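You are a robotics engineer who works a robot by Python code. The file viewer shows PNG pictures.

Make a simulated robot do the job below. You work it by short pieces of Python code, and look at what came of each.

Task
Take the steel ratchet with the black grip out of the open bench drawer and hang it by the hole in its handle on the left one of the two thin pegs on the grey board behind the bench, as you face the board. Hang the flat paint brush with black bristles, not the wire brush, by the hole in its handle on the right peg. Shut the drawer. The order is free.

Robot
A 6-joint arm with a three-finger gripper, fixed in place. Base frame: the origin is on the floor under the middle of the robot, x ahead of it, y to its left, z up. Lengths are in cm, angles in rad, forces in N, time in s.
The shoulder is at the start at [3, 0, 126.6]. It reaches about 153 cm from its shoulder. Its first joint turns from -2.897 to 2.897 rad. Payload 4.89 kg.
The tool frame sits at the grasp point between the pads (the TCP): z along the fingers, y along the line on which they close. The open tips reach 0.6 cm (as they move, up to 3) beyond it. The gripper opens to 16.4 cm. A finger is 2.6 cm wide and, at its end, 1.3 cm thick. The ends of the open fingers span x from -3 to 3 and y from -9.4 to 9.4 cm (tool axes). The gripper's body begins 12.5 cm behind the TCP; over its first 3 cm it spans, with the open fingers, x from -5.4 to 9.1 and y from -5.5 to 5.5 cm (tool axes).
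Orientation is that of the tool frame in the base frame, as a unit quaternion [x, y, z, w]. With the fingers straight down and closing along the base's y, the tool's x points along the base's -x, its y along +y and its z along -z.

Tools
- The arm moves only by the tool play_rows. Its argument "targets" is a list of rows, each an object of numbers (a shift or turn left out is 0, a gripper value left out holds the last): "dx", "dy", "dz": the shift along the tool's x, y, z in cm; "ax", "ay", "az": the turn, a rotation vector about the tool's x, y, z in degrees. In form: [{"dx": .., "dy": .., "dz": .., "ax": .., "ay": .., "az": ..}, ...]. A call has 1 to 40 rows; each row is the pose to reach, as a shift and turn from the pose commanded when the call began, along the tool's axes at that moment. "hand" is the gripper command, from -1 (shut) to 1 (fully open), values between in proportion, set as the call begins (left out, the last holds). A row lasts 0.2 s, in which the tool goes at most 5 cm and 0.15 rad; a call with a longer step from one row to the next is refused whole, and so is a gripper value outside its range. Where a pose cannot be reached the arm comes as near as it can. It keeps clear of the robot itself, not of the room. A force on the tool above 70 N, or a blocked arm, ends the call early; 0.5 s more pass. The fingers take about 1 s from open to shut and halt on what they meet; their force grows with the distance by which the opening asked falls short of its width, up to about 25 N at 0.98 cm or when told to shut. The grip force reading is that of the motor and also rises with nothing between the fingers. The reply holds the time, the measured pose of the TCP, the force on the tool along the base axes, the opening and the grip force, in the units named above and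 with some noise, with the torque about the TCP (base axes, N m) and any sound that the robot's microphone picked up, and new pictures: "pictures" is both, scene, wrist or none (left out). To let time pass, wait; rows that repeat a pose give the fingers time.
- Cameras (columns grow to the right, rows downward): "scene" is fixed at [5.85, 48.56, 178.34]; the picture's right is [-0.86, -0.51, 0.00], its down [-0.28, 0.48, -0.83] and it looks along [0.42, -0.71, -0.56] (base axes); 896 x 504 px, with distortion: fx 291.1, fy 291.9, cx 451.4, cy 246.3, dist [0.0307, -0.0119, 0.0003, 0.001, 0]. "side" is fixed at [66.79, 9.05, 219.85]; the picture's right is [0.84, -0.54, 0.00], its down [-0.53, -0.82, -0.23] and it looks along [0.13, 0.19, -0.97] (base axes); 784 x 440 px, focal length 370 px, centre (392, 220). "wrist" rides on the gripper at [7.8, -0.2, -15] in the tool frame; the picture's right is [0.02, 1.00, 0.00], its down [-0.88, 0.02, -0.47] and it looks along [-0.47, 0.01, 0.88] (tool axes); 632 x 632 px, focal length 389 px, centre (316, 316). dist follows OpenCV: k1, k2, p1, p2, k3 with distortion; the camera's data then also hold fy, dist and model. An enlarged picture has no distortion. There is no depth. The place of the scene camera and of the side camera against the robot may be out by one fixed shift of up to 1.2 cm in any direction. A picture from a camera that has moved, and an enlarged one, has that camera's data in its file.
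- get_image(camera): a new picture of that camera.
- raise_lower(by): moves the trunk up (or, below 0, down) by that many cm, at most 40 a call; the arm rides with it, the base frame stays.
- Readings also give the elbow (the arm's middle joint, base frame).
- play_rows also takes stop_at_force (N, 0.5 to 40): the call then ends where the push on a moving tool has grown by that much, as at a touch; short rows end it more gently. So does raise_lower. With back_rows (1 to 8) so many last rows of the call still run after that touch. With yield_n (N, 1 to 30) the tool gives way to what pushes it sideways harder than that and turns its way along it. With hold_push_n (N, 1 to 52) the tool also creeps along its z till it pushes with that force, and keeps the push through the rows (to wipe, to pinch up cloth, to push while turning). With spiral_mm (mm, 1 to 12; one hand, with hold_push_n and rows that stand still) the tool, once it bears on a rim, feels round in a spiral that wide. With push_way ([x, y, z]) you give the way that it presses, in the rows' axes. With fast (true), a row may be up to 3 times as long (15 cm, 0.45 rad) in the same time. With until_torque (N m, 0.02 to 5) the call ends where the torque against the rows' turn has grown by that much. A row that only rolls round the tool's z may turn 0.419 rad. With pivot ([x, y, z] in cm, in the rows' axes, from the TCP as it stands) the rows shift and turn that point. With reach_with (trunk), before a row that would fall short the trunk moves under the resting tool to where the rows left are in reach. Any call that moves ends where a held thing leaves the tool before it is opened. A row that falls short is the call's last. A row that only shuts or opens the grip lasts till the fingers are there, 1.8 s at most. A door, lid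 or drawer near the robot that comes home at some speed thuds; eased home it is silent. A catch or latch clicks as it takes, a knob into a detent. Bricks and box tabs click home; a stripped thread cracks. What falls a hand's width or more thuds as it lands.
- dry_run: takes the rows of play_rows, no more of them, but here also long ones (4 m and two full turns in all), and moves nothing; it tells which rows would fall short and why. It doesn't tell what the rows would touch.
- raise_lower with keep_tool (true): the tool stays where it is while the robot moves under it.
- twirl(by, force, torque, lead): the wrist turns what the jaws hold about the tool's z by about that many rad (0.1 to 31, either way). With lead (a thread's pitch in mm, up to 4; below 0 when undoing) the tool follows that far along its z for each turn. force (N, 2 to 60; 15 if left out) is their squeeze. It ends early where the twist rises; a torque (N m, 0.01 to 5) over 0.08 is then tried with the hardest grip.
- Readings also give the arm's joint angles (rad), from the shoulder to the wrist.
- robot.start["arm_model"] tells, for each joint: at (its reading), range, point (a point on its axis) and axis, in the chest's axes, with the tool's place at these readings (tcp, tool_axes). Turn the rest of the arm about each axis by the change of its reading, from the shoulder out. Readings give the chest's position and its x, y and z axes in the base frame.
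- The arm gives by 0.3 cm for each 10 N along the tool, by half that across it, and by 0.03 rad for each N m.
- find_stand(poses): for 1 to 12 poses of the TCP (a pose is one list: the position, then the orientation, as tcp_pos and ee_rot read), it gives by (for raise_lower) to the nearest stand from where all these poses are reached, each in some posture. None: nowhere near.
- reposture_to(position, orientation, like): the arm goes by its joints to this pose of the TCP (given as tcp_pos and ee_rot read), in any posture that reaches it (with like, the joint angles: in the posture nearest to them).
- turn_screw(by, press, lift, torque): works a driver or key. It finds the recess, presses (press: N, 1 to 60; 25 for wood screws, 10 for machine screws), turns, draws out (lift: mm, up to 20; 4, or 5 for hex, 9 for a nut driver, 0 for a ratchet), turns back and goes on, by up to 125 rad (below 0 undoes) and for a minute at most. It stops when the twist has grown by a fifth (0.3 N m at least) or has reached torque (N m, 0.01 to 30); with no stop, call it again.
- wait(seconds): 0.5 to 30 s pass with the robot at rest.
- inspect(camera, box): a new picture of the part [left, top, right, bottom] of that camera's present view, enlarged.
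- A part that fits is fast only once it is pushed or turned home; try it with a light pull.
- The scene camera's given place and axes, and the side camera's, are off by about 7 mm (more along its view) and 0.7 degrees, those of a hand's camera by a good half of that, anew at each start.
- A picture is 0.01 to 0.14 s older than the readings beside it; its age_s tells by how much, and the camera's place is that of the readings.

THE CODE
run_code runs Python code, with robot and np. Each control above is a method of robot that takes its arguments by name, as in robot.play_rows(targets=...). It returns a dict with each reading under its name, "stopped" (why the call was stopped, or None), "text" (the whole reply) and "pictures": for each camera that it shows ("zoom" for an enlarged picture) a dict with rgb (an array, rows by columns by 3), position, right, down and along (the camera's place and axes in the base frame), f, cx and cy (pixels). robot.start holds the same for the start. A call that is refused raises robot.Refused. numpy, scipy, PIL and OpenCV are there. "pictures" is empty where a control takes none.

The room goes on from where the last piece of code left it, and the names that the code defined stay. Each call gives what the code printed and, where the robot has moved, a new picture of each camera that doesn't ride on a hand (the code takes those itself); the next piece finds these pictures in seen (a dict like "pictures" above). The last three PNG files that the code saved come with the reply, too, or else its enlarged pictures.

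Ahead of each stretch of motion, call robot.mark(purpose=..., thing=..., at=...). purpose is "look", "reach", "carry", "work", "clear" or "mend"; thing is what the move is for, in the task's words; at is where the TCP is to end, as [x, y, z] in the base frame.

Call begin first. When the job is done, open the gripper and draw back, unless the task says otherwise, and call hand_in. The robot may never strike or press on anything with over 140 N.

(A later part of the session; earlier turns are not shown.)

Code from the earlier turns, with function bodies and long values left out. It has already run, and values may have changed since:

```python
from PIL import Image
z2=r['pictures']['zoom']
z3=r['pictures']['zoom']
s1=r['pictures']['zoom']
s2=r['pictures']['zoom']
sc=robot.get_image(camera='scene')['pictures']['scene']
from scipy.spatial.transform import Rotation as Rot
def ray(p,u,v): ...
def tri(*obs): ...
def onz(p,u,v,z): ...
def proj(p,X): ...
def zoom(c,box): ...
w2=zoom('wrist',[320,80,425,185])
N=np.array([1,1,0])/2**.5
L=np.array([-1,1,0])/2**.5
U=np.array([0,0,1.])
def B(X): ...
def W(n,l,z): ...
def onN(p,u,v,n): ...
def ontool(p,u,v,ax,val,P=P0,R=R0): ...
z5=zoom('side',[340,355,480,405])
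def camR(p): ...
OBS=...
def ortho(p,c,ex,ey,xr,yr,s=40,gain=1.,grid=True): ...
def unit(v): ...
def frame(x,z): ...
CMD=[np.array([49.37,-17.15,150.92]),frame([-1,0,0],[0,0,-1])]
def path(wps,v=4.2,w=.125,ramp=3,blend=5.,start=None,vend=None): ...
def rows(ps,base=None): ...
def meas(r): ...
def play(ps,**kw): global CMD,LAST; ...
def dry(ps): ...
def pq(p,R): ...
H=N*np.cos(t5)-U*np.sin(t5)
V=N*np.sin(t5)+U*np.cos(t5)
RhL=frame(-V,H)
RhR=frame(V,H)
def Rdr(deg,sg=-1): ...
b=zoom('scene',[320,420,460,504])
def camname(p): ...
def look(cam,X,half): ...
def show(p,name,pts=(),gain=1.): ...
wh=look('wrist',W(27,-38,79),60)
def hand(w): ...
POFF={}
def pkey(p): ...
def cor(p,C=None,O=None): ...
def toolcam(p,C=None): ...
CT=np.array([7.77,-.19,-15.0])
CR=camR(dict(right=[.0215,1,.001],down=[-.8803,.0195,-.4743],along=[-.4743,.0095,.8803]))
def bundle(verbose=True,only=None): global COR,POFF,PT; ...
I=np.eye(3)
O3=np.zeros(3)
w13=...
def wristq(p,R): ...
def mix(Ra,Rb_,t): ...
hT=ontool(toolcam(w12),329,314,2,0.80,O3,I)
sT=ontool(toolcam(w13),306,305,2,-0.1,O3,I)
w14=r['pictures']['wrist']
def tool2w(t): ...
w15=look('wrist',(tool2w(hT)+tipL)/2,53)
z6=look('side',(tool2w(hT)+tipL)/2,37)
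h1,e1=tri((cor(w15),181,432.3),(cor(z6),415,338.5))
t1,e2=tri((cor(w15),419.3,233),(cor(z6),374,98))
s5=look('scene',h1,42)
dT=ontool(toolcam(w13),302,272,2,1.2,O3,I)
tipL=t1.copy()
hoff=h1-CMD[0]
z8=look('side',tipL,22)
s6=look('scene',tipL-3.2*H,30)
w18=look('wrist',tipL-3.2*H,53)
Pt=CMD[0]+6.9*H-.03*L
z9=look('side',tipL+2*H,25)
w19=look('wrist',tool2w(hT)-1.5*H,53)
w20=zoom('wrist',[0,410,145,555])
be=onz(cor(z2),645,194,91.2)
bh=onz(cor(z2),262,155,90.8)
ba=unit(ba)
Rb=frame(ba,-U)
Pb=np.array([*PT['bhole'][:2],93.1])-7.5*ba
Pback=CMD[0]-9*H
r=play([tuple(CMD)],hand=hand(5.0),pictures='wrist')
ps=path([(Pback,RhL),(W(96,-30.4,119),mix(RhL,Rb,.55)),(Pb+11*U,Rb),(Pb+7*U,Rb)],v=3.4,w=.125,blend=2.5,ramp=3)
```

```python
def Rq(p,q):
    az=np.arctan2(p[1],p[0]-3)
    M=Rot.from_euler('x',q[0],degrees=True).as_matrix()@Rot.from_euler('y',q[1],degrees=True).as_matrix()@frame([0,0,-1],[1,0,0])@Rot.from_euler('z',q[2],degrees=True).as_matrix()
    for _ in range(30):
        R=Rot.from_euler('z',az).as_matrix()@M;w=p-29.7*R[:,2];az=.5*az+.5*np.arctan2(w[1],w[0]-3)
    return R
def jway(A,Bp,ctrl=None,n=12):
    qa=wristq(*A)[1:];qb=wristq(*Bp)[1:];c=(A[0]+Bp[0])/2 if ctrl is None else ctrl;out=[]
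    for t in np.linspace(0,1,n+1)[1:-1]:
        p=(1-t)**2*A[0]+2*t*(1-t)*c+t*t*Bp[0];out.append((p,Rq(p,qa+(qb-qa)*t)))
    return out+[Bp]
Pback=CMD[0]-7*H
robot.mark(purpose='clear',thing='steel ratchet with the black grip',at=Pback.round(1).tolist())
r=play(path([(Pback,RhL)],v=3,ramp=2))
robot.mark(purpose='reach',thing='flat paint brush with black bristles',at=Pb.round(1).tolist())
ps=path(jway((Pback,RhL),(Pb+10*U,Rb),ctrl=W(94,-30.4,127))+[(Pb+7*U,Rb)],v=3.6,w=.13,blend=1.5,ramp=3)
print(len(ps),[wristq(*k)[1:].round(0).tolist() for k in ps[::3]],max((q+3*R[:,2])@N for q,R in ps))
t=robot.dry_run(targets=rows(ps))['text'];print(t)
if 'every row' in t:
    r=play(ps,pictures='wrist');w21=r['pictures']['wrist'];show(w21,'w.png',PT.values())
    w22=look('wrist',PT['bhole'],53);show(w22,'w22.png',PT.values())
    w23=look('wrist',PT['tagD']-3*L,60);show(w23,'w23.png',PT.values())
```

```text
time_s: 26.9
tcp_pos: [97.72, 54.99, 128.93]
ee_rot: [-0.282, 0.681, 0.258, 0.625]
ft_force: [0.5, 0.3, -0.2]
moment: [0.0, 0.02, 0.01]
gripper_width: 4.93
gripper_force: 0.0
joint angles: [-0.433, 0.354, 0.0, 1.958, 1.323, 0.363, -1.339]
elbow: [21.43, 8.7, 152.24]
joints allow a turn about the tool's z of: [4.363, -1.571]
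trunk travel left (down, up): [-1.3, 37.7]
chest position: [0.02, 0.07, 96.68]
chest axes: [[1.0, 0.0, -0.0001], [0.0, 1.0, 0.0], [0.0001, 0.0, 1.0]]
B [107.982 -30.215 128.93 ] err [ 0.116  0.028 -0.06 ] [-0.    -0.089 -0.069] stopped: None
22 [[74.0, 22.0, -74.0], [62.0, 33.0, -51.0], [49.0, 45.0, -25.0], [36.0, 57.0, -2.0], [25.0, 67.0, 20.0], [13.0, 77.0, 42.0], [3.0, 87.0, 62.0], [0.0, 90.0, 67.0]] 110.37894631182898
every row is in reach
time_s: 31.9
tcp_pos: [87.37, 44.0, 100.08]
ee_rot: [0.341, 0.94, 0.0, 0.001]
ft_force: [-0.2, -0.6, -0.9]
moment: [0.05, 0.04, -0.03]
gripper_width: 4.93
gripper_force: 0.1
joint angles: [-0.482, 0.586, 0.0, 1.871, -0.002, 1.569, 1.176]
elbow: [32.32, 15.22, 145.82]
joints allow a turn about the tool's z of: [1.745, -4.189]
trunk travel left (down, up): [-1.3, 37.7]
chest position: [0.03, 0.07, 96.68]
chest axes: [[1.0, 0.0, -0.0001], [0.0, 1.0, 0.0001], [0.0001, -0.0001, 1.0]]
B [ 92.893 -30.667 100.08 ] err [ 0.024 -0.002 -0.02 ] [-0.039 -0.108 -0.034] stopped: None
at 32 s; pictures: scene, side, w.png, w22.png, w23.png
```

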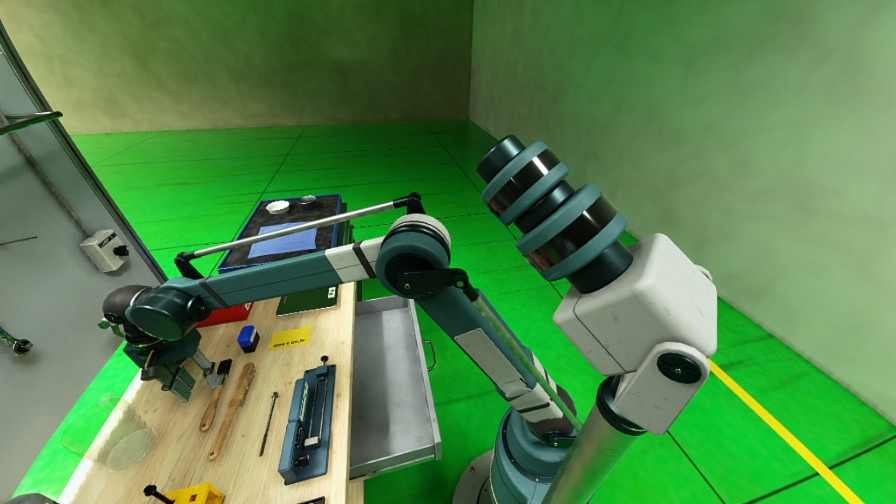

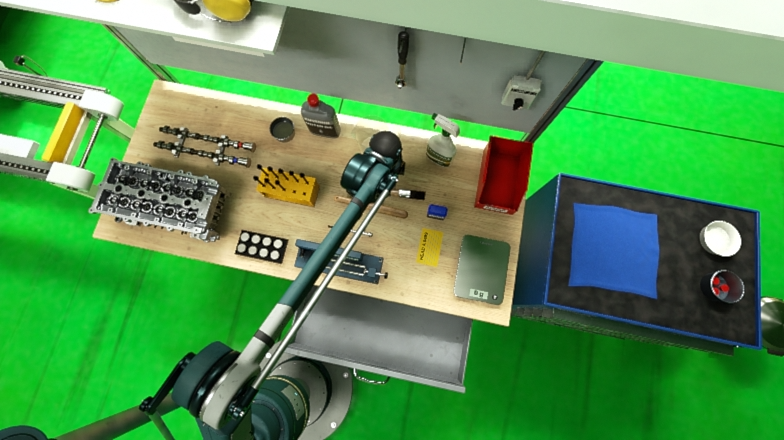

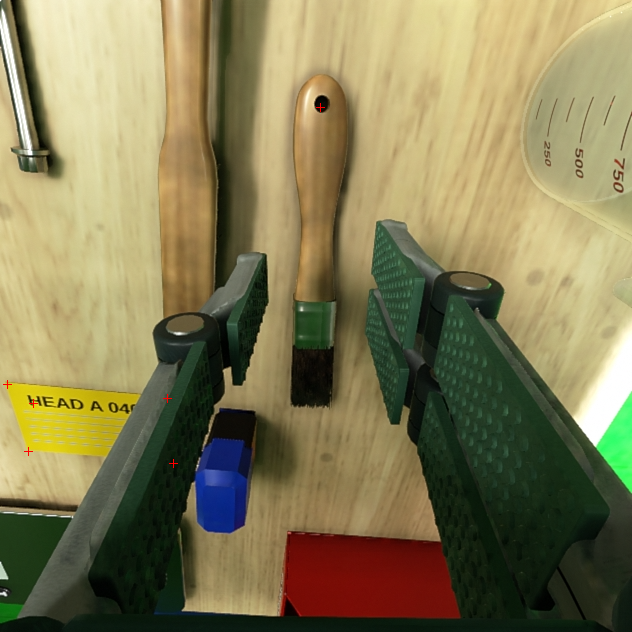

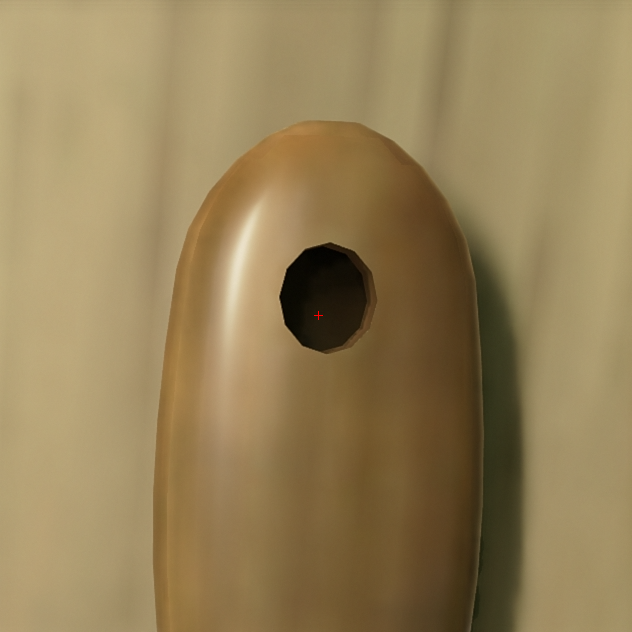

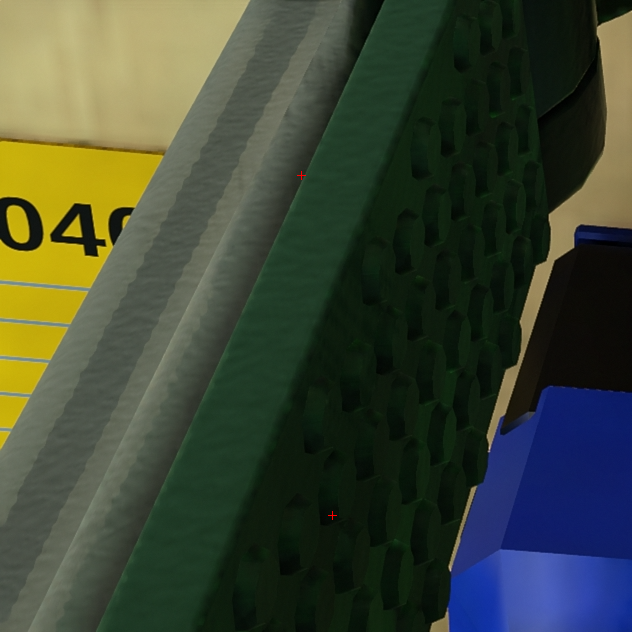

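```python
w24=zoom('wrist',[0,365,106,471]);print(proj(cor(w24),PT['tagA']),proj(cor(w24),PT['tagB']))
w25=zoom('wrist',[250,280,380,410])
s7=look('scene',PT['bhole']-10*ba,42)
```

```text
[ 39.392 114.55 ] [168.211 511.884]
at 32 s; pictures: 118_zoom.png, 119_zoom.png, 121_zoom.png
```

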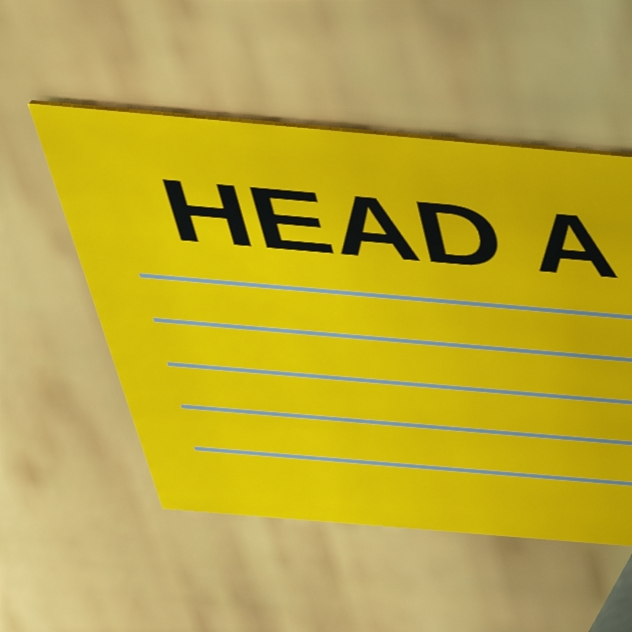

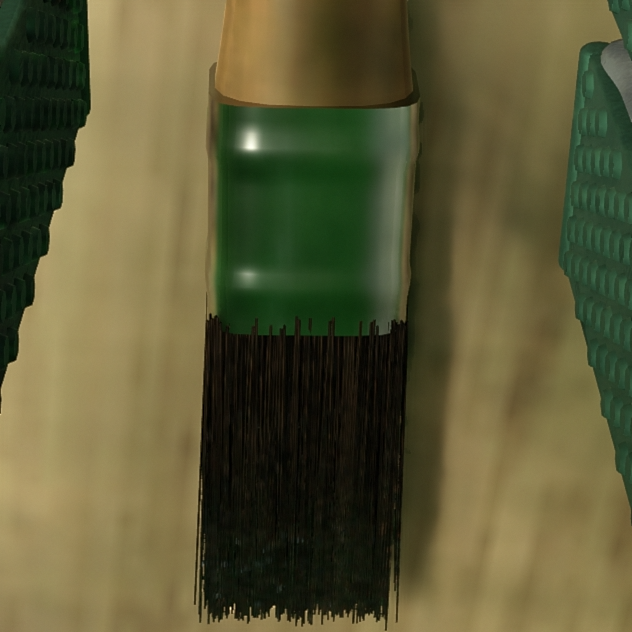

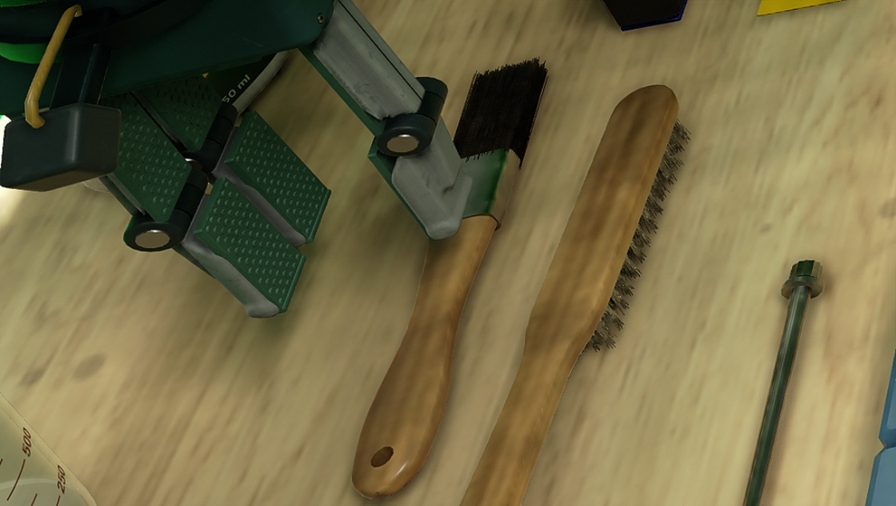

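```python
OBS['tagA'].append((w24,29,104));OBS['tagB'].append((w24,162,508));OBS['bhole'].append((w22,328,298))
OBS['pRtip'].append((w20,80,568));OBS['pRbase'].append((w20,416,68))
OBS['pLtip']=[(w15,419.3,233),(z6,374,98),(w19,307,525),(z3,172,267)]
OBS['h1']=[(w15,181,432.3),(z6,415,338.5),(s5,322,247)]
OBS['fA']=[(s7,304,256)];del OBS['fA']
bundle(only=['tagA','tagB','bhole','pRtip','pRbase','pLtip','h1','dspot4','drR'])
fe=onz(cor(w25),315,107,91.7);fe2=onz(cor(w25),307,335,91.7);en=onz(cor(w25),296,615,91.6)
for q in(fe,fe2,en): d=PT['bhole']-q;print(np.degrees(np.arctan2(d[1],d[0])),np.linalg.norm(d))
ba=PT['bhole']-fe2;ba[2]=0;ba=unit(ba)
c0=np.array([*PT['bhole'][:2],90.8])
Image.fromarray(np.vstack([ortho(q,c0,ba,np.cross(U,ba),(-23,4),(-3,7),s=36,gain=1.2) for q in(w21,z2,s2)])).save('o2.png')
Rc=camR(w21)@CR.T;Pc=w21['position']-Rc@CT+camR(w21)@POFF[pkey(w21)][:3];print('pose by pic',Pc-CMD[0])
print('finger tips by scene',ontool(cor(s7),304,256,1,2.47,*CMD),ontool(cor(s7),331,191,1,2.47,*CMD),ontool(cor(s7),285,311,1,2.47,*CMD))
```

```text
drR [ 70.826 -27.472  85.651] [ 30.656 -69.507  85.651] [0.5 0.5]
tagA [81.219 17.28  90.161] [ 69.65  -45.212  90.161] [0.5 1.1 1.  0.2]
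tagB [86.547 11.909 90.171] [ 69.619 -52.778  90.171] [0.5 0.3 1.1 0.2]
bhole [81.582 48.931 91.267] [ 92.287 -23.088  91.267] [0.2 0.2 0.1]
pRtip [111.805  48.094 140.755] [113.066 -45.051 140.755] [0.1 0.2 0.1]
pRbase [117.405  53.628 139.975] [120.939 -45.097 139.975] [0.3 0.2 0.1]
dspot4 [55.279 21.685 74.663] [ 54.422 -23.755  74.663] [0.1 0.3 0.9]
pLtip [101.178  58.735 140.793] [113.075 -30.012 140.793] [0.2 0.1 0.1 0.1]
h1 [ 98.113  50.868 136.334] [105.346 -33.408 136.334] [0.  0.1 0.1]
{'scene': (array([0.437, 0.967, 0.833]), array([-0.521,  0.114, -0.746])), 'side': (array([-0.148,  0.009,  0.319]), array([-0.233, -0.177,  0.49 ])), 'wrist': (array([-0.14 ,  0.114,  0.347]), array([-0.187,  0.141, -0.133]))} [-0.211  0.044 -0.593] 0.39543508929643245
{0: array([ 0.018,  0.031, -0.012]), 1: array([-0.004,  0.006, -0.003]), 2: array([ 0.013, -0.037, -0.006]), 3: array([0.006, 0.025, 0.04 ]), 4: array([-0.039, -0.055,  0.024]), 5: array([ 0.05 ,  0.068, -0.037])}
139.55299739508132 11.532828481111036
139.57664276789245 15.239954351162915
139.54764650083408 20.643291056207516
pose by pic [ 0.022  0.081 -0.08 ]
finger tips by scene [0.666 2.47  2.477] [-2.762  2.47   2.634] [3.259 2.47  2.598]
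at 32 s; pictures: o2.png
```

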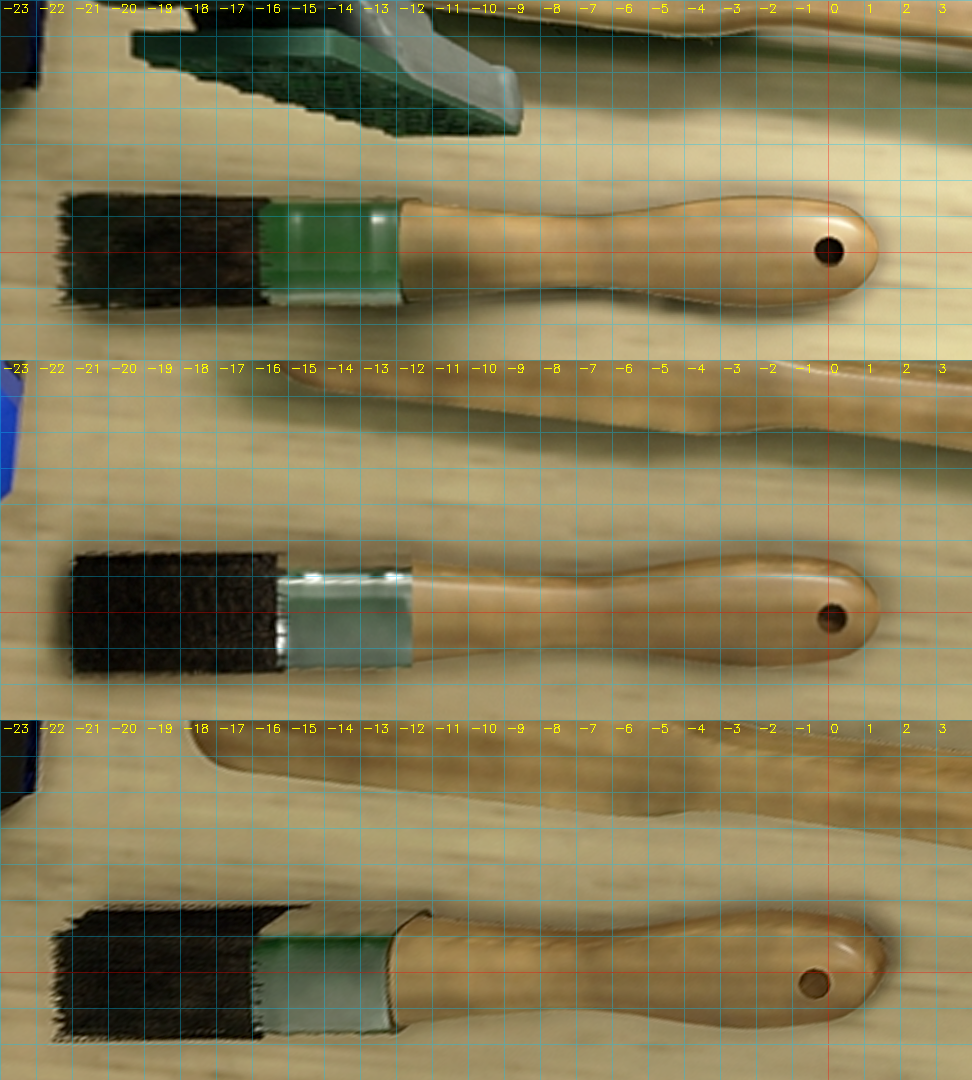

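```python
Rb=frame(ba,-U);Pb=np.array([*PT['bhole'][:2],93.08])-7.5*ba-[.02,.06,0]
robot.mark(purpose='reach',thing='flat paint brush with black bristles',at=Pb.round(1).tolist())
r=play(path([(Pb,Rb)],v=1.6,ramp=3))
if not r['stopped'] and abs(r['ft_force'][2])<6:
    r=play([tuple(CMD)],hand=-1,pictures='wrist');w26=r['pictures']['wrist'];show(w26,'w.png',[PT['bhole']])
    w27=look('wrist',PT['bhole'],53);show(w27,'w27.png',[PT['bhole']],1.4)
    s8=look('scene',PT['bhole']-8*ba,35);show(s8,'s8.png',[],1.3)
```

```text
time_s: 34.0
tcp_pos: [87.29, 44.07, 93.24]
ee_rot: [0.344, 0.939, 0.0, 0.002]
ft_force: [-0.6, 0.3, 0.8]
moment: [0.05, 0.0, -0.01]
gripper_width: 4.93
gripper_force: 0.1
joint angles: [-0.482, 0.627, 0.0, 1.981, 0.0, 1.569, 1.185]
elbow: [33.84, 15.89, 144.49]
joints allow a turn about the tool's z of: [1.745, -4.189]
trunk travel left (down, up): [-1.3, 37.7]
chest position: [0.02, 0.07, 96.68]
chest axes: [[1.0, 0.0, 0.0], [0.0, 1.0, 0.0], [0.0, 0.0, 1.0]]
B [ 92.886 -30.561  93.24 ] err [0.018 0.062 0.16 ] [-0.079 -0.215  0.183] stopped: None
time_s: 34.7
tcp_pos: [87.3, 44.08, 93.21]
ee_rot: [0.344, 0.939, 0.0, 0.002]
ft_force: [-0.2, -0.3, -0.3]
mean force: [-0.02, 0.12, 0.17]
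moment: [-0.02, 0.04, -0.01]
gripper_width: 2.5
gripper_force: 24.8
joint angles: [-0.482, 0.628, 0.0, 1.981, 0.0, 1.569, 1.185]
elbow: [33.82, 16.19, 144.69]
joints allow a turn about the tool's z of: [1.745, -4.189]
trunk travel left (down, up): [-1.3, 37.7]
chest position: [0.02, 0.07, 96.68]
chest axes: [[1.0, 0.0, 0.0], [0.0, 1.0, 0.0], [0.0, 0.0, 1.0]]
B [ 92.9   -30.561  93.21 ] err [0.028 0.072 0.13 ] [-0.079 -0.215  0.183] stopped: None
at 35 s; pictures: scene, side, w.png, w27.png, s8.png
```

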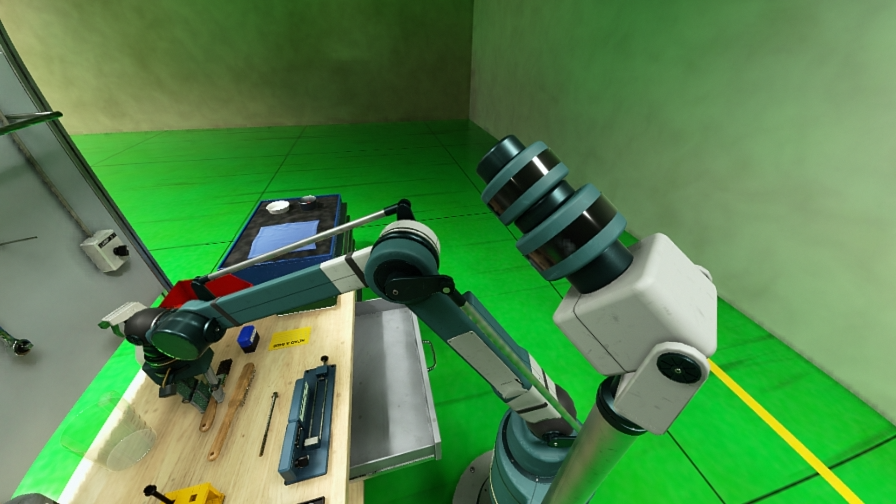

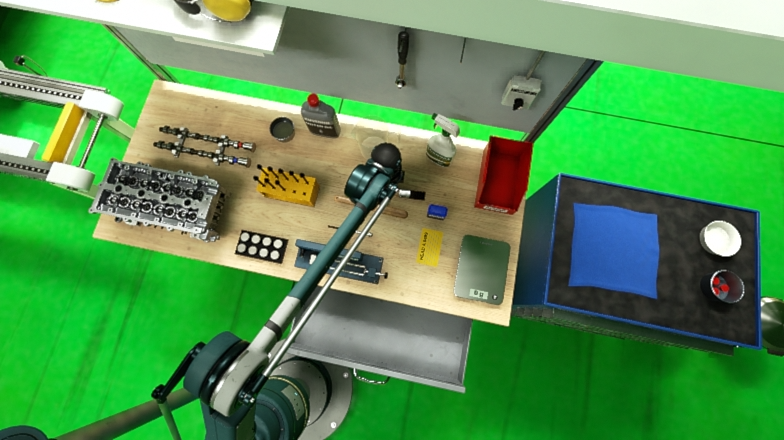

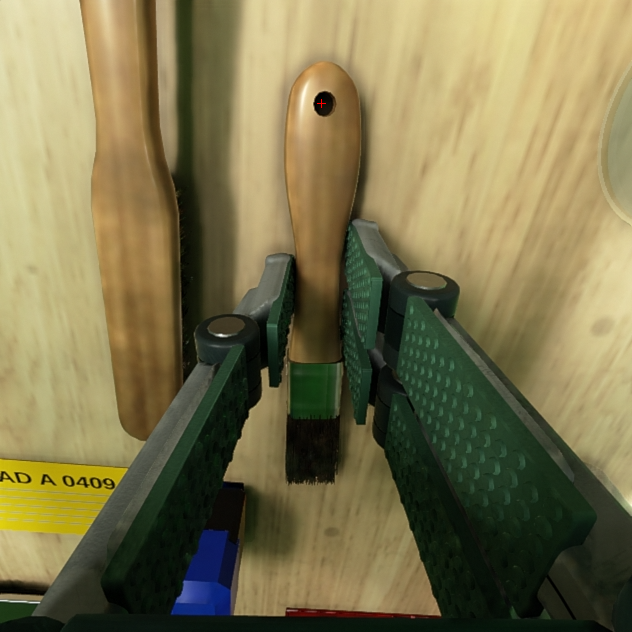

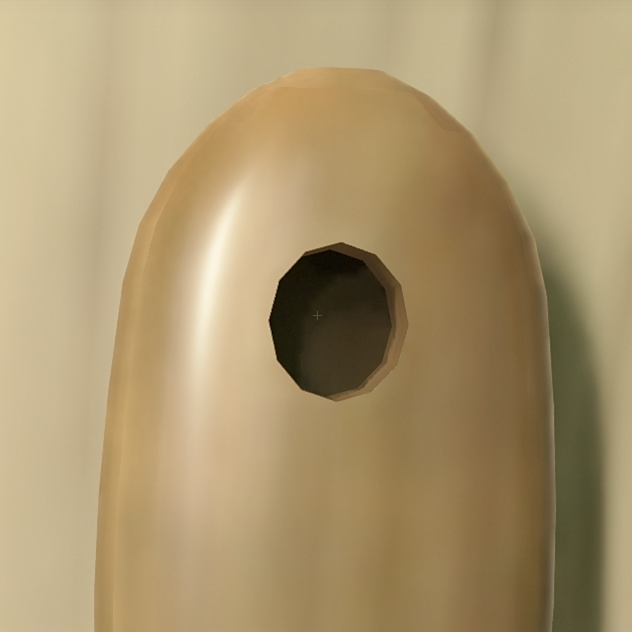

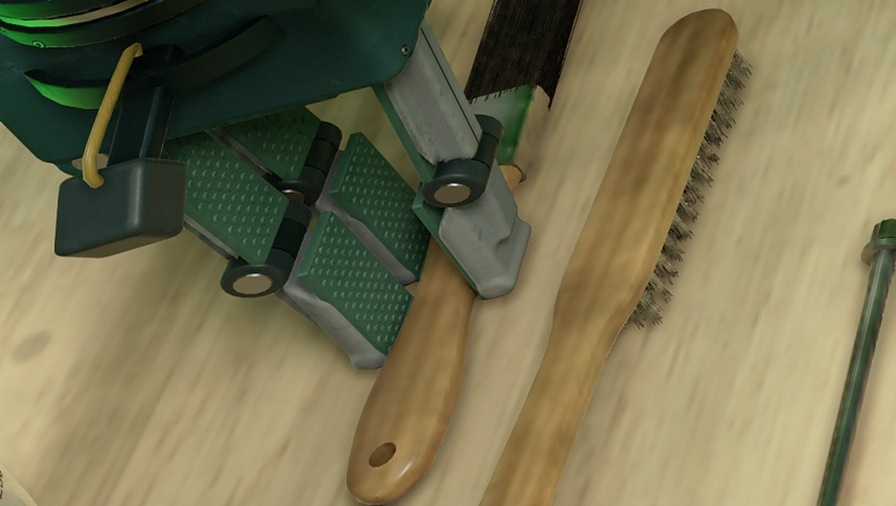

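```python
bT=ontool(toolcam(w27),338,322,2,1.88,O3,I);bF=ontool(toolcam(w27),331,323,2,3.0,O3,I);print(bT,bF)
tipR=PT['pRtip'].copy();bM=(bT+bF)/2
Ppre=tipR-2.1*H-RhR@bM
ps=path([(Pb+5*U,Rb)]+jway((Pb+6*U,Rb),(Ppre-2.5*H,RhR),ctrl=W(90,-42,131))+[(Ppre,RhR)],v=3.4,w=.11,blend=1.5,ramp=4)
for q,R in ps: print(B(q).round(1),'bristle',B(q+R@[-13.3,0,2.5]).round(1),'end',B(q+R@[9,0,2.5]).round(1),'wr',B(q+R@[0,0,-30]).round(1),wristq(q,R).round(0))
dry(ps+[(Ppre+8*H,RhR)])
```

```text
[7.542 0.003 1.88 ] [ 7.537 -0.022  3.   ]
[ 92.8 -30.6  93.7] bristle [ 93.9 -43.8  91.2] end [ 92.1 -21.6  91.2] wr [ 92.8 -30.6 123.7] [28.  0. 90. 68.]
[ 92.8 -30.6  95.1] bristle [ 93.9 -43.9  92.6] end [ 92.1 -21.6  92.6] wr [ 92.8 -30.6 125.1] [28.  0. 90. 68.]
[ 92.8 -30.7  97.1] bristle [ 93.8 -43.9  94.5] end [ 92.1 -21.7  94.6] wr [ 92.7 -30.7 127.1] [27.  0. 90. 68.]
[ 92.7 -31.1  99.7] bristle [ 93.5 -44.3  96.9] end [ 92.4 -22.1  97.4] wr [ 91.8 -31.8 129.6] [27.  2. 89. 69.]
[ 92.6 -32.  102.8] bristle [ 92.8 -45.1  99.5] end [ 92.8 -22.9 100.9] wr [ 89.7 -33.9 132.6] [25.  5. 86. 70.]
[ 92.5 -33.1 105.9] bristle [ 92.1 -46.  101.9] end [ 93.4 -23.9 104.5] wr [ 87.4 -36.1 135.3] [23.  9. 83. 72.]
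[ 92.4 -34.1 108.6] bristle [ 91.6 -46.8 104. ] end [ 94.  -24.9 107.7] wr [ 85.2 -38.2 137.5] [22. 13. 80. 73.]
[ 92.5 -35.  111.2] bristle [ 91.1 -47.4 105.9] end [ 94.7 -26.  110.9] wr [ 83.  -40.  139.2] [20. 17. 77. 74.]
[ 92.6 -35.9 113.7] bristle [ 90.9 -47.9 107.6] end [ 95.4 -27.1 114. ] wr [ 80.9 -41.6 140.7] [18. 21. 75. 76.]
[ 92.8 -36.8 116. ] bristle [ 90.7 -48.4 109.2] end [ 96.2 -28.2 116.9] wr [ 78.9 -42.9 141.8] [17. 25. 72. 77.]
[ 93.2 -37.7 118.1] bristle [ 90.8 -48.7 110.6] end [ 97.  -29.3 119.8] wr [ 77.2 -44.1 142.7] [16. 29. 69. 79.]
[ 93.6 -38.5 120.2] bristle [ 91.  -48.9 112. ] end [ 97.8 -30.5 122.5] wr [ 75.5 -45.1 143.3] [15. 33. 66. 80.]
[ 94.1 -39.2 122.1] bristle [ 91.4 -49.  113.2] end [ 98.6 -31.7 125.2] wr [ 74.2 -45.8 143.6] [14. 37. 63. 82.]
[ 94.7 -40.  123.9] bristle [ 92.  -49.1 114.2] end [ 99.5 -32.9 127.7] wr [ 73.  -46.4 143.6] [13. 41. 60. 83.]
[ 95.4 -40.7 125.6] bristle [ 92.8 -49.  115.2] end [100.3 -34.2 130. ] wr [ 72.1 -46.8 143.5] [13. 45. 57. 85.]
[ 96.1 -41.4 127.1] bristle [ 93.8 -48.9 116.1] end [101.2 -35.4 132.3] wr [ 71.4 -47.1 143.1] [12. 49. 54. 87.]
[ 97.  -42.  128.5] bristle [ 95.  -48.7 116.9] end [102.  -36.7 134.3] wr [ 71.1 -47.2 142.6] [12. 53. 51. 88.]
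[ 98.  -42.6 129.7] bristle [ 96.3 -48.3 117.6] end [103.  -38.  136.2] wr [ 71.  -47.2 141.9] [12. 57. 48. 90.]
[ 99.1 -43.1 130.8] bristle [ 97.9 -47.9 118.2] end [103.9 -39.3 137.9] wr [ 71.2 -47.1 141. ] [12. 61. 45. 91.]
[100.3 -43.6 131.7] bristle [ 99.6 -47.4 118.8] end [104.8 -40.6 139.4] wr [ 71.7 -46.8 140.1] [12. 65. 42. 93.]
[101.7 -44.1 132.5] bristle [101.5 -46.8 119.3] end [105.9 -41.9 140.6] wr [ 72.5 -46.5 139.1] [13. 69. 39. 95.]
[103.1 -44.5 133.2] bristle [103.5 -46.2 119.7] end [106.9 -43.2 141.6] wr [ 73.5 -46.  138.1] [14. 74. 35. 96.]
[104.3 -44.8 133.6] bristle [105.2 -45.6 120.1] end [107.9 -44.2 142.2] wr [ 74.6 -45.5 137.2] [14. 77. 33. 97.]
[105.9 -45.  133.7] bristle [107.1 -45.2 120.3] end [109.2 -44.9 142.5] wr [ 76.  -45.2 136.6] [15. 79. 31. 98.]
[107.2 -45.1 133.7] bristle [108.5 -45.1 120.2] end [110.5 -45.  142.4] wr [ 77.3 -45.1 136.3] [15. 80. 30. 99.]
[107.9 -45.1 133.6] bristle [109.2 -45.1 120.2] end [111.2 -45.1 142.4] wr [ 78.  -45.1 136.3] [16. 80. 30. 99.]
every row is in reach
at 35 s; pictures: scene, side
```

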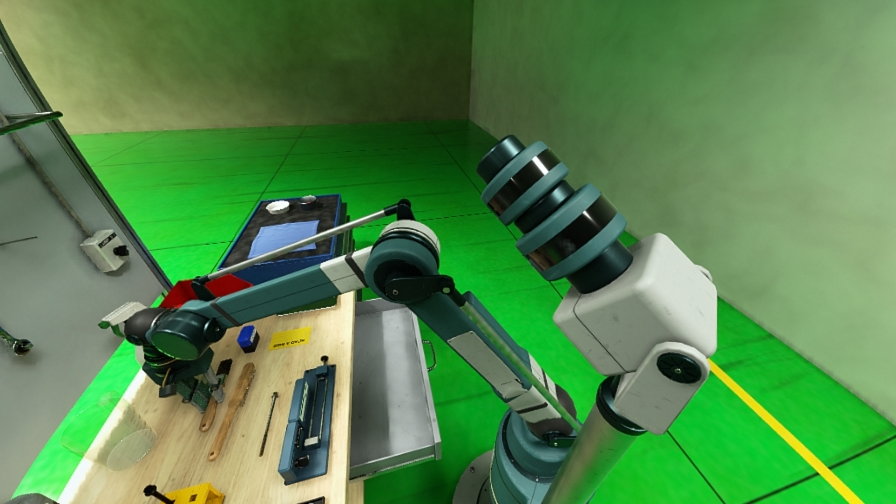

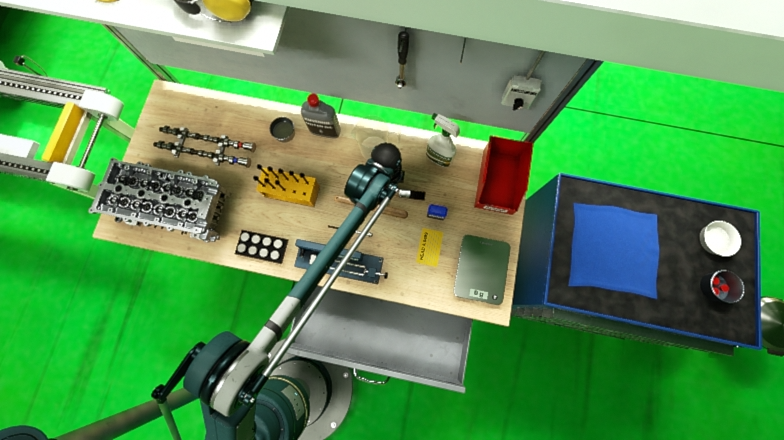

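```python
zs=[onN(cor(w14),155,122,n)[2] for n in(108,112)];print('spray top',zs)
if max(zs)<118.5:
    robot.mark(purpose='carry',thing='flat paint brush with black bristles',at=(Ppre+7.3*H).round(1).tolist())
    r=play(ps,pictures='wrist');w28=r['pictures']['wrist'];show(w28,'w.png')
    w29=look('wrist',tipR,53);show(w29,'w29.png',[],1.2);print(proj(toolcam(w29),bT),proj(toolcam(w29),bF),proj(cor(w29),tipR))
    s9=look('scene',tipR,30);show(s9,'s9.png',[],1.2);print(proj(cor(s9),tool2w(bT)),proj(cor(s9),tipR))
```

```text
spray top [np.float64(117.00424662573712), np.float64(116.8254726761917)]
time_s: 40.4
tcp_pos: [107.98, 44.41, 133.68]
ee_rot: [0.682, 0.283, 0.624, -0.256]
ft_force: [-0.4, -0.2, -0.7]
moment: [-0.03, 0.01, -0.03]
gripper_width: 2.5
gripper_force: 24.6
joint angles: [-0.272, 0.426, 0.0, 1.836, 1.389, 0.517, 1.724]
elbow: [26.67, 6.76, 150.58]
joints allow a turn about the tool's z of: [1.222, -4.712]
trunk travel left (down, up): [-1.3, 37.7]
chest position: [0.02, 0.07, 96.68]
chest axes: [[1.0, 0.0001, 0.0], [-0.0001, 1.0, 0.0], [0.0, 0.0, 1.0]]
B [107.756 -44.951 133.68 ] err [-0.17  -0.014  0.04 ] [-0.29  -0.034 -0.137] stopped: None
[320.1 322. ] [313.1 323. ] [318.274 313.66 ]
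[432.57 237.59] [320.038 256.407]
at 40 s; pictures: scene, side, w.png, w29.png, s9.png
```

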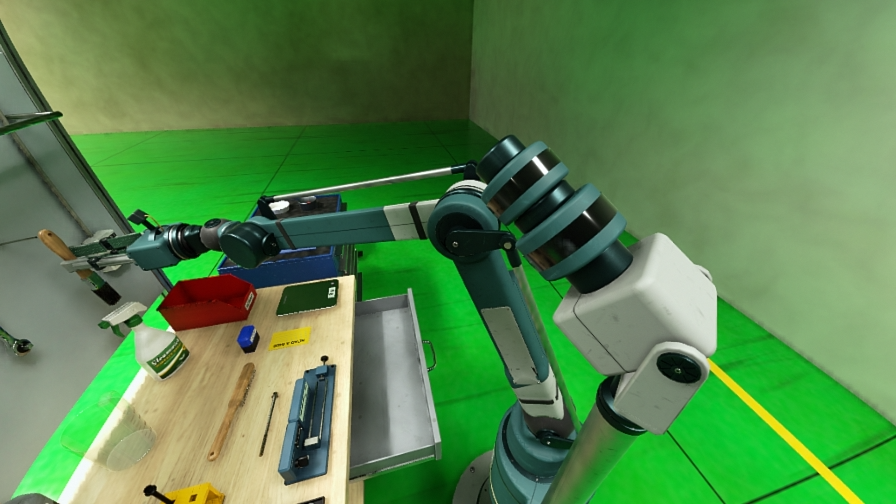

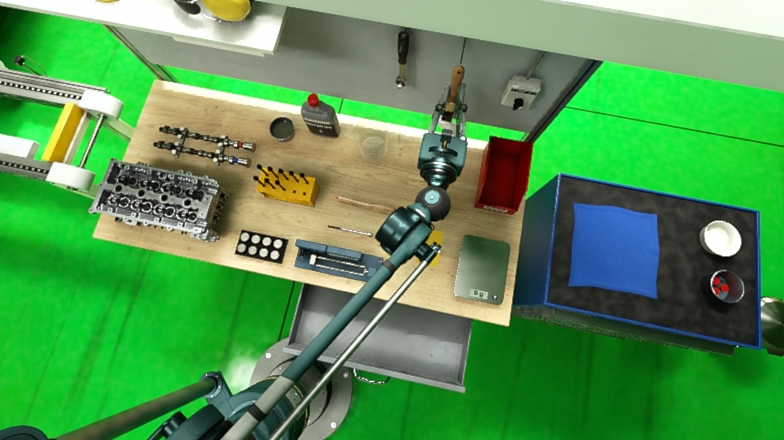

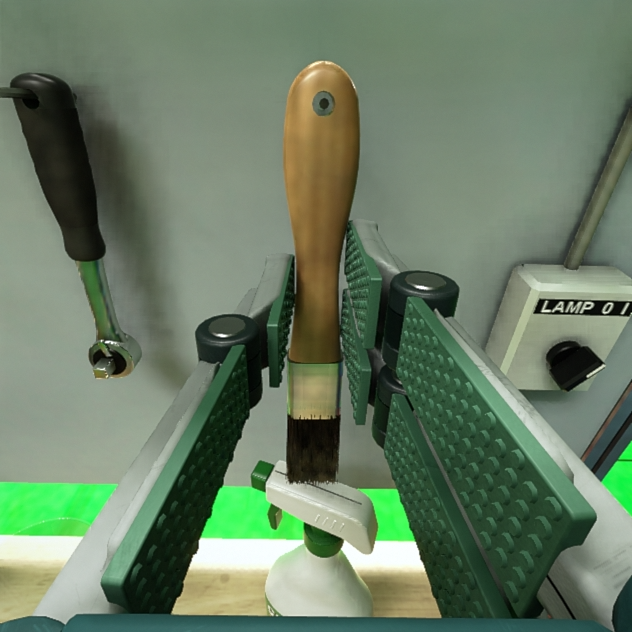

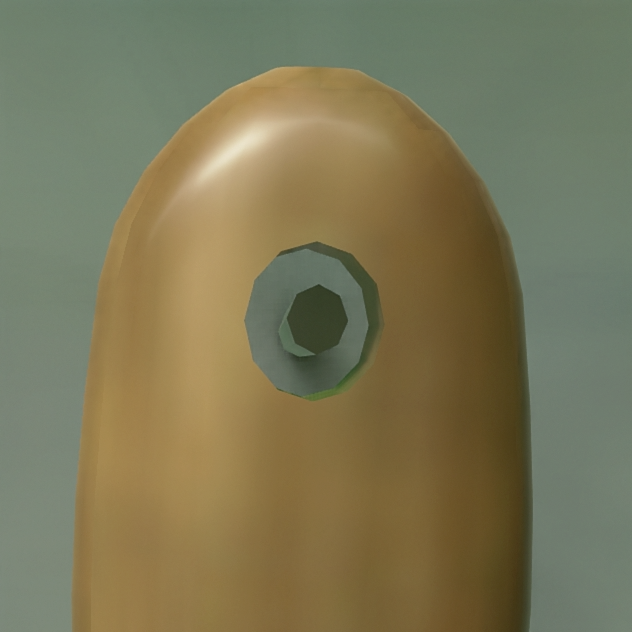

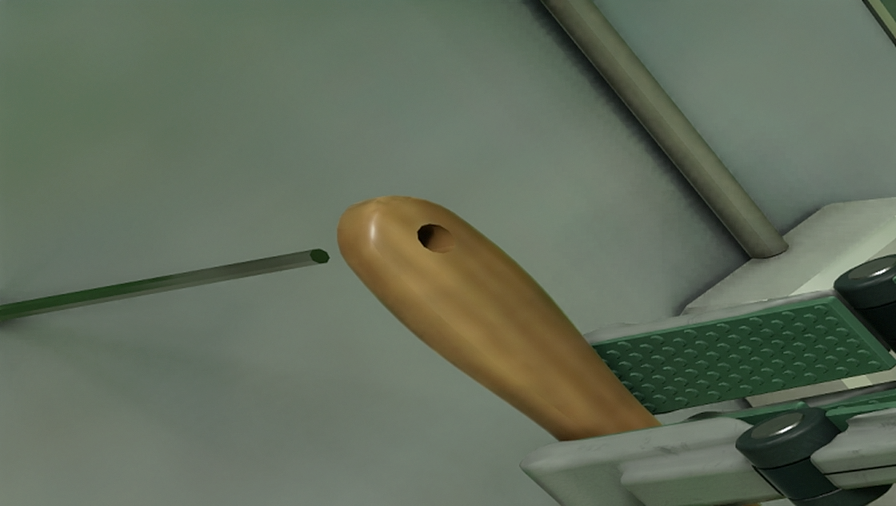

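```python
Pt=CMD[0]+7.4*H-.1*V-.03*L
robot.mark(purpose='carry',thing='flat paint brush with black bristles',at=Pt.round(1).tolist())
r=play(path([(Pt,RhR)],v=.48,ramp=2),stop_at_force=3,pictures='wrist');show(r['pictures']['wrist'],'w.png')
w30=look('wrist',tool2w(bT),53);show(w30,'w30.png',[],1.2)
s10=look('scene',tipR,35);show(s10,'s10.png',[],1.2)
```

```text
time_s: 44.5
tcp_pos: [113.39, 49.74, 132.95]
ee_rot: [0.682, 0.284, 0.624, -0.256]
ft_force: [-0.2, 0.3, -0.8]
moment: [0.02, -0.04, 0.0]
gripper_width: 2.5
gripper_force: 24.5
joint angles: [-0.311, 0.541, 0.0, 1.791, 1.375, 0.48, 1.74]
elbow: [31.96, 9.43, 147.54]
joints allow a turn about the tool's z of: [1.222, -4.712]
trunk travel left (down, up): [-1.3, 37.7]
chest position: [0.02, 0.07, 96.68]
chest axes: [[1.0, 0.0, 0.0], [0.0, 1.0, 0.0], [0.0, 0.0, 1.0]]
B [115.35  -45.007 132.95 ] err [0.013 0.131 0.055] [-0.361 -0.064 -0.059] stopped: None
at 44 s; pictures: scene, side, w.png, w30.png, s10.png
```

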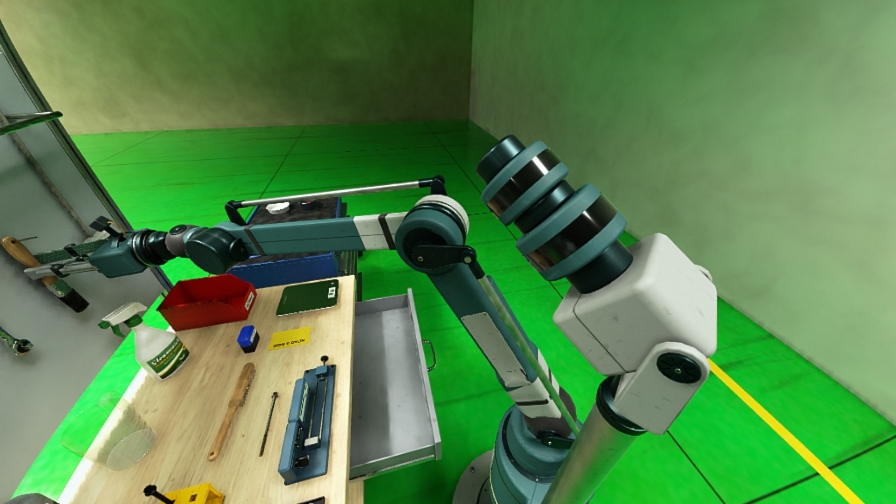

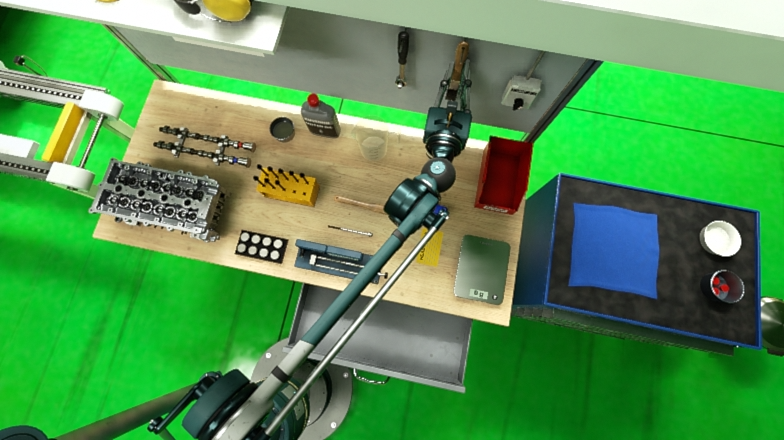

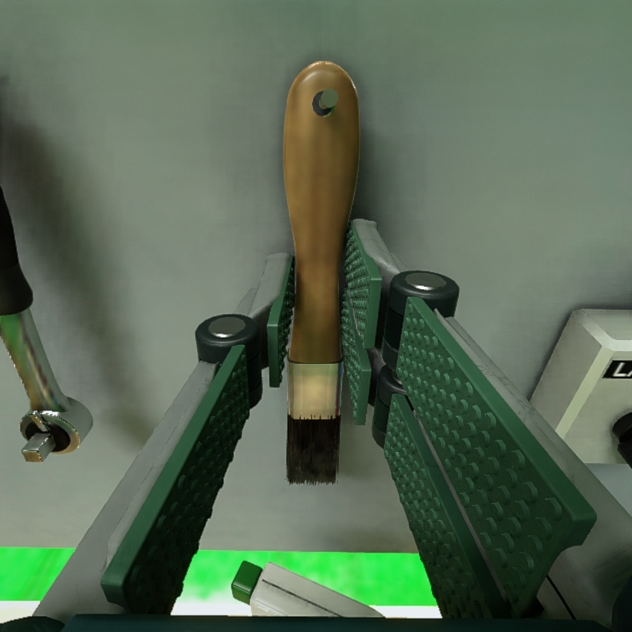

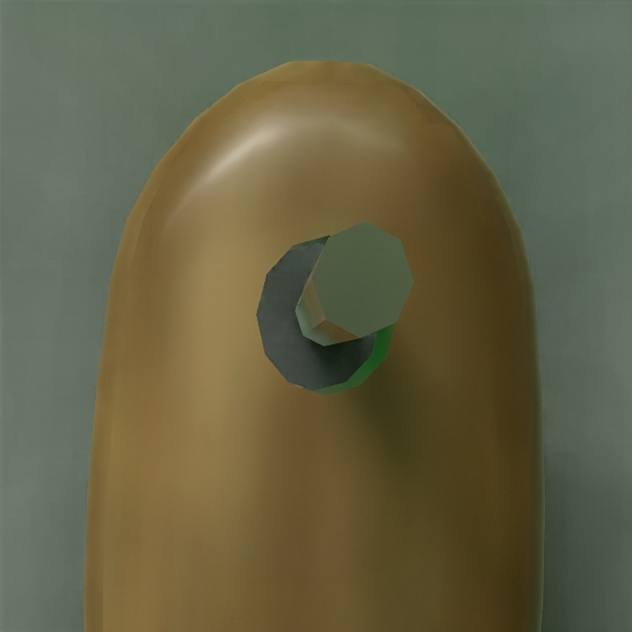

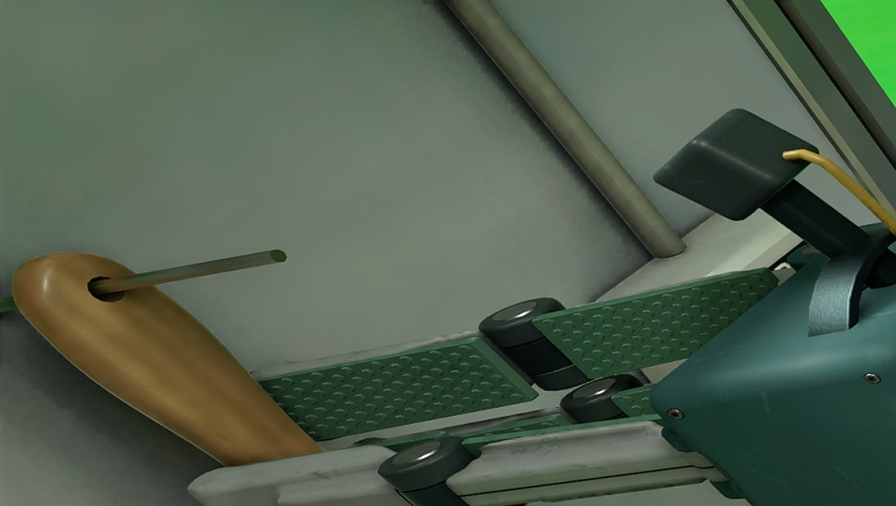

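```python
Pback=CMD[0]-7*H
robot.mark(purpose='clear',thing='flat paint brush with black bristles',at=Pback.round(1).tolist())
r=play([tuple(CMD)],hand=hand(5.4))
r=play(path([(Pback,RhR)],v=3,ramp=2),pictures='wrist');show(r['pictures']['wrist'],'w.png')
hb,e=tri((cor(z5),175,232),(cor(w2),255,285),(cor(s1),806,150));print('handle',B(hb),e)
print('front',B(onN(cor(b),761,130,30.65)),B(onN(cor(b),762,237,30.65)))
show(wh,'wh.png',[hb])
td=np.radians(25);Rd=frame(L,N*np.sin(td)-U*np.cos(td))
Pd0=W(21.3,B(hb)[1],hb[2]-.2)
ps=path(jway((Pback,RhR),(W(21,-38,88),Rd),ctrl=W(30,-41,116))+[(Pd0,Rd)],v=4.6,w=.13,blend=1.5,ramp=4)
for q,R in ps: print(B(q).round(1),'tip',B(q+R@[0,1.3,3]).round(1),'wr',B(q+R@[0,0,-30]).round(1),wristq(q,R).round(0))
dry(ps+[(Pd0+k*N,Rd) for k in(8,16,24,33)])
```

```text
time_s: 45.4
tcp_pos: [113.39, 49.73, 132.95]
ee_rot: [0.682, 0.281, 0.624, -0.26]
ft_force: [0.4, -0.1, 0.6]
mean force: [-0.07, 0.05, -0.64]
moment: [0.02, -0.01, -0.01]
gripper_width: 5.35
gripper_force: 0.1
joint angles: [-0.311, 0.541, 0.0, 1.791, 1.381, 0.48, 1.744]
elbow: [32.1, 9.39, 147.44]
joints allow a turn about the tool's z of: [1.222, -4.712]
trunk travel left (down, up): [-1.3, 37.7]
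chest position: [0.02, 0.07, 96.68]
chest axes: [[1.0, 0.0, 0.0], [0.0, 1.0, 0.0], [0.0, 0.0, 1.0]]
B [115.343 -45.014 132.95 ] err [0.013 0.121 0.055] [ 0.166  0.154 -0.007] stopped: None
time_s: 47.1
tcp_pos: [108.45, 44.77, 133.38]
ee_rot: [0.681, 0.281, 0.624, -0.26]
ft_force: [0.8, -0.4, -0.6]
moment: [0.02, 0.0, 0.02]
gripper_width: 5.35
gripper_force: 0.0
joint angles: [-0.276, 0.435, 0.0, 1.836, 1.395, 0.515, 1.73]
elbow: [27.05, 6.64, 150.31]
joints allow a turn about the tool's z of: [1.222, -4.712]
trunk travel left (down, up): [-1.3, 37.7]
chest position: [0.02, 0.07, 96.68]
chest axes: [[1.0, 0.0, 0.0], [0.0, 1.0, 0.0], [0.0, 0.0, 1.0]]
B [108.343 -45.029 133.38 ] err [ 0.004  0.092 -0.126] [0.195 0.083 0.025] stopped: None
handle [ 26.379 -37.91   78.591] [0.309 0.218 0.121]
front [30.65  -6.268 84.827] [30.65  -6.499 72.297]
[107.4 -45.  133.3] tip [110.4 -46.3 133. ] wr [ 77.5 -45.1 136. ] [15. 80. 30. 98.]
[105.6 -44.9 132.9] tip [108.6 -46.2 132.6] wr [ 75.8 -45.  135.8] [15. 79. 31. 97.]
[103.  -44.8 132.3] tip [106.  -46.1 132. ] wr [ 73.2 -44.9 135.6] [14. 78. 32. 96.]
[ 99.5 -44.6 131.4] tip [102.5 -45.9 131.2] wr [ 69.7 -44.7 135.2] [13. 77. 33. 94.]
[ 95.1 -44.4 130.3] tip [ 98.1 -45.7 130.2] wr [ 65.5 -44.4 134.8] [11. 75. 35. 91.]
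[ 90.8 -44.1 129.2] tip [ 93.8 -45.4 129. ] wr [ 61.2 -44.1 134.3] [10. 73. 36. 88.]
[ 86.4 -43.9 128. ] tip [ 89.4 -45.1 127.8] wr [ 57.  -43.7 133.9] [ 8. 71. 38. 85.]
[ 82.1 -43.6 126.8] tip [ 85.1 -44.9 126.6] wr [ 52.8 -43.2 133.4] [ 6. 70. 40. 83.]
[ 77.8 -43.4 125.4] tip [ 80.8 -44.6 125.2] wr [ 48.8 -42.7 133. ] [ 4. 68. 42. 80.]
[ 73.5 -43.1 124.1] tip [ 76.5 -44.3 123.9] wr [ 44.7 -42.2 132.5] [ 2. 66. 44. 76.]
[ 69.2 -42.8 122.6] tip [ 72.3 -44.  122.4] wr [ 40.8 -41.5 132. ] [-0. 64. 46. 73.]
[ 65.  -42.6 121.1] tip [ 68.  -43.8 120.8] wr [ 36.9 -40.8 131.5] [-3. 62. 48. 70.]
[ 60.8 -42.3 119.4] tip [ 63.8 -43.5 119.1] wr [ 33.2 -40.1 131. ] [-5. 60. 50. 67.]
[ 56.6 -42.  117.7] tip [ 59.6 -43.2 117.3] wr [ 29.6 -39.2 130.4] [-8. 58. 52. 63.]
[ 52.5 -41.7 115.9] tip [ 55.5 -42.8 115.4] wr [ 26.1 -38.4 129.8] [-11.  55.  55.  59.]
[ 48.5 -41.4 113.9] tip [ 51.5 -42.5 113.3] wr [ 22.9 -37.6 129.1] [-14.  53.  57.  55.]
[ 44.5 -41.  111.8] tip [ 47.5 -42.2 111.1] wr [ 19.8 -36.8 128.3] [-18.  50.  60.  51.]
[ 40.6 -40.7 109.5] tip [ 43.6 -41.8 108.7] wr [ 17.  -36.  127.4] [-21.  48.  62.  47.]
[ 36.9 -40.3 107. ] tip [ 39.8 -41.4 106. ] wr [ 14.5 -35.5 126.4] [-24.  45.  65.  42.]
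[ 33.3 -40.  104.3] tip [ 36.2 -41.  103.1] wr [ 12.3 -35.1 125.1] [-28.  42.  69.  37.]
[ 29.9 -39.6 101.3] tip [ 32.7 -40.5  99.9] wr [ 10.4 -35.  123.6] [-31.  38.  72.  31.]
[ 26.8 -39.2  98. ] tip [ 29.6 -39.9  96.4] wr [  9.  -35.3 121.8] [-33.  35.  76.  26.]
[ 24.3 -38.7  94.5] tip [ 26.9 -39.3  92.7] wr [  8.2 -36.  119.7] [-35.  31.  79.  20.]
[ 22.4 -38.4  91.2] tip [ 25.  -38.6  89.2] wr [  8.  -37.  117.5] [-35.  28.  83.  14.]
[ 21.1 -38.   87.4] tip [ 23.6 -38.   85.3] wr [  8.3 -37.9 114.5] [-35.  25.  86.  10.]
[ 21.1 -38.   83.8] tip [ 23.6 -38.   81.6] wr [  8.5 -38.  111. ] [-35.  25.  86.   9.]
[ 21.2 -37.9  81.1] tip [ 23.7 -37.9  78.9] wr [  8.5 -37.9 108.3] [-35.  25.  86.   9.]
[ 21.3 -37.9  79.3] tip [ 23.7 -37.9  77.1] wr [  8.6 -37.9 106.5] [-35.  25.  86.   9.]
[ 21.3 -37.9  78.4] tip [ 23.7 -37.9  76.2] wr [  8.6 -37.9 105.6] [-35.  25.  86.  10.]
every row is in reach
at 47 s; pictures: scene, side, w.png, wh.png
```

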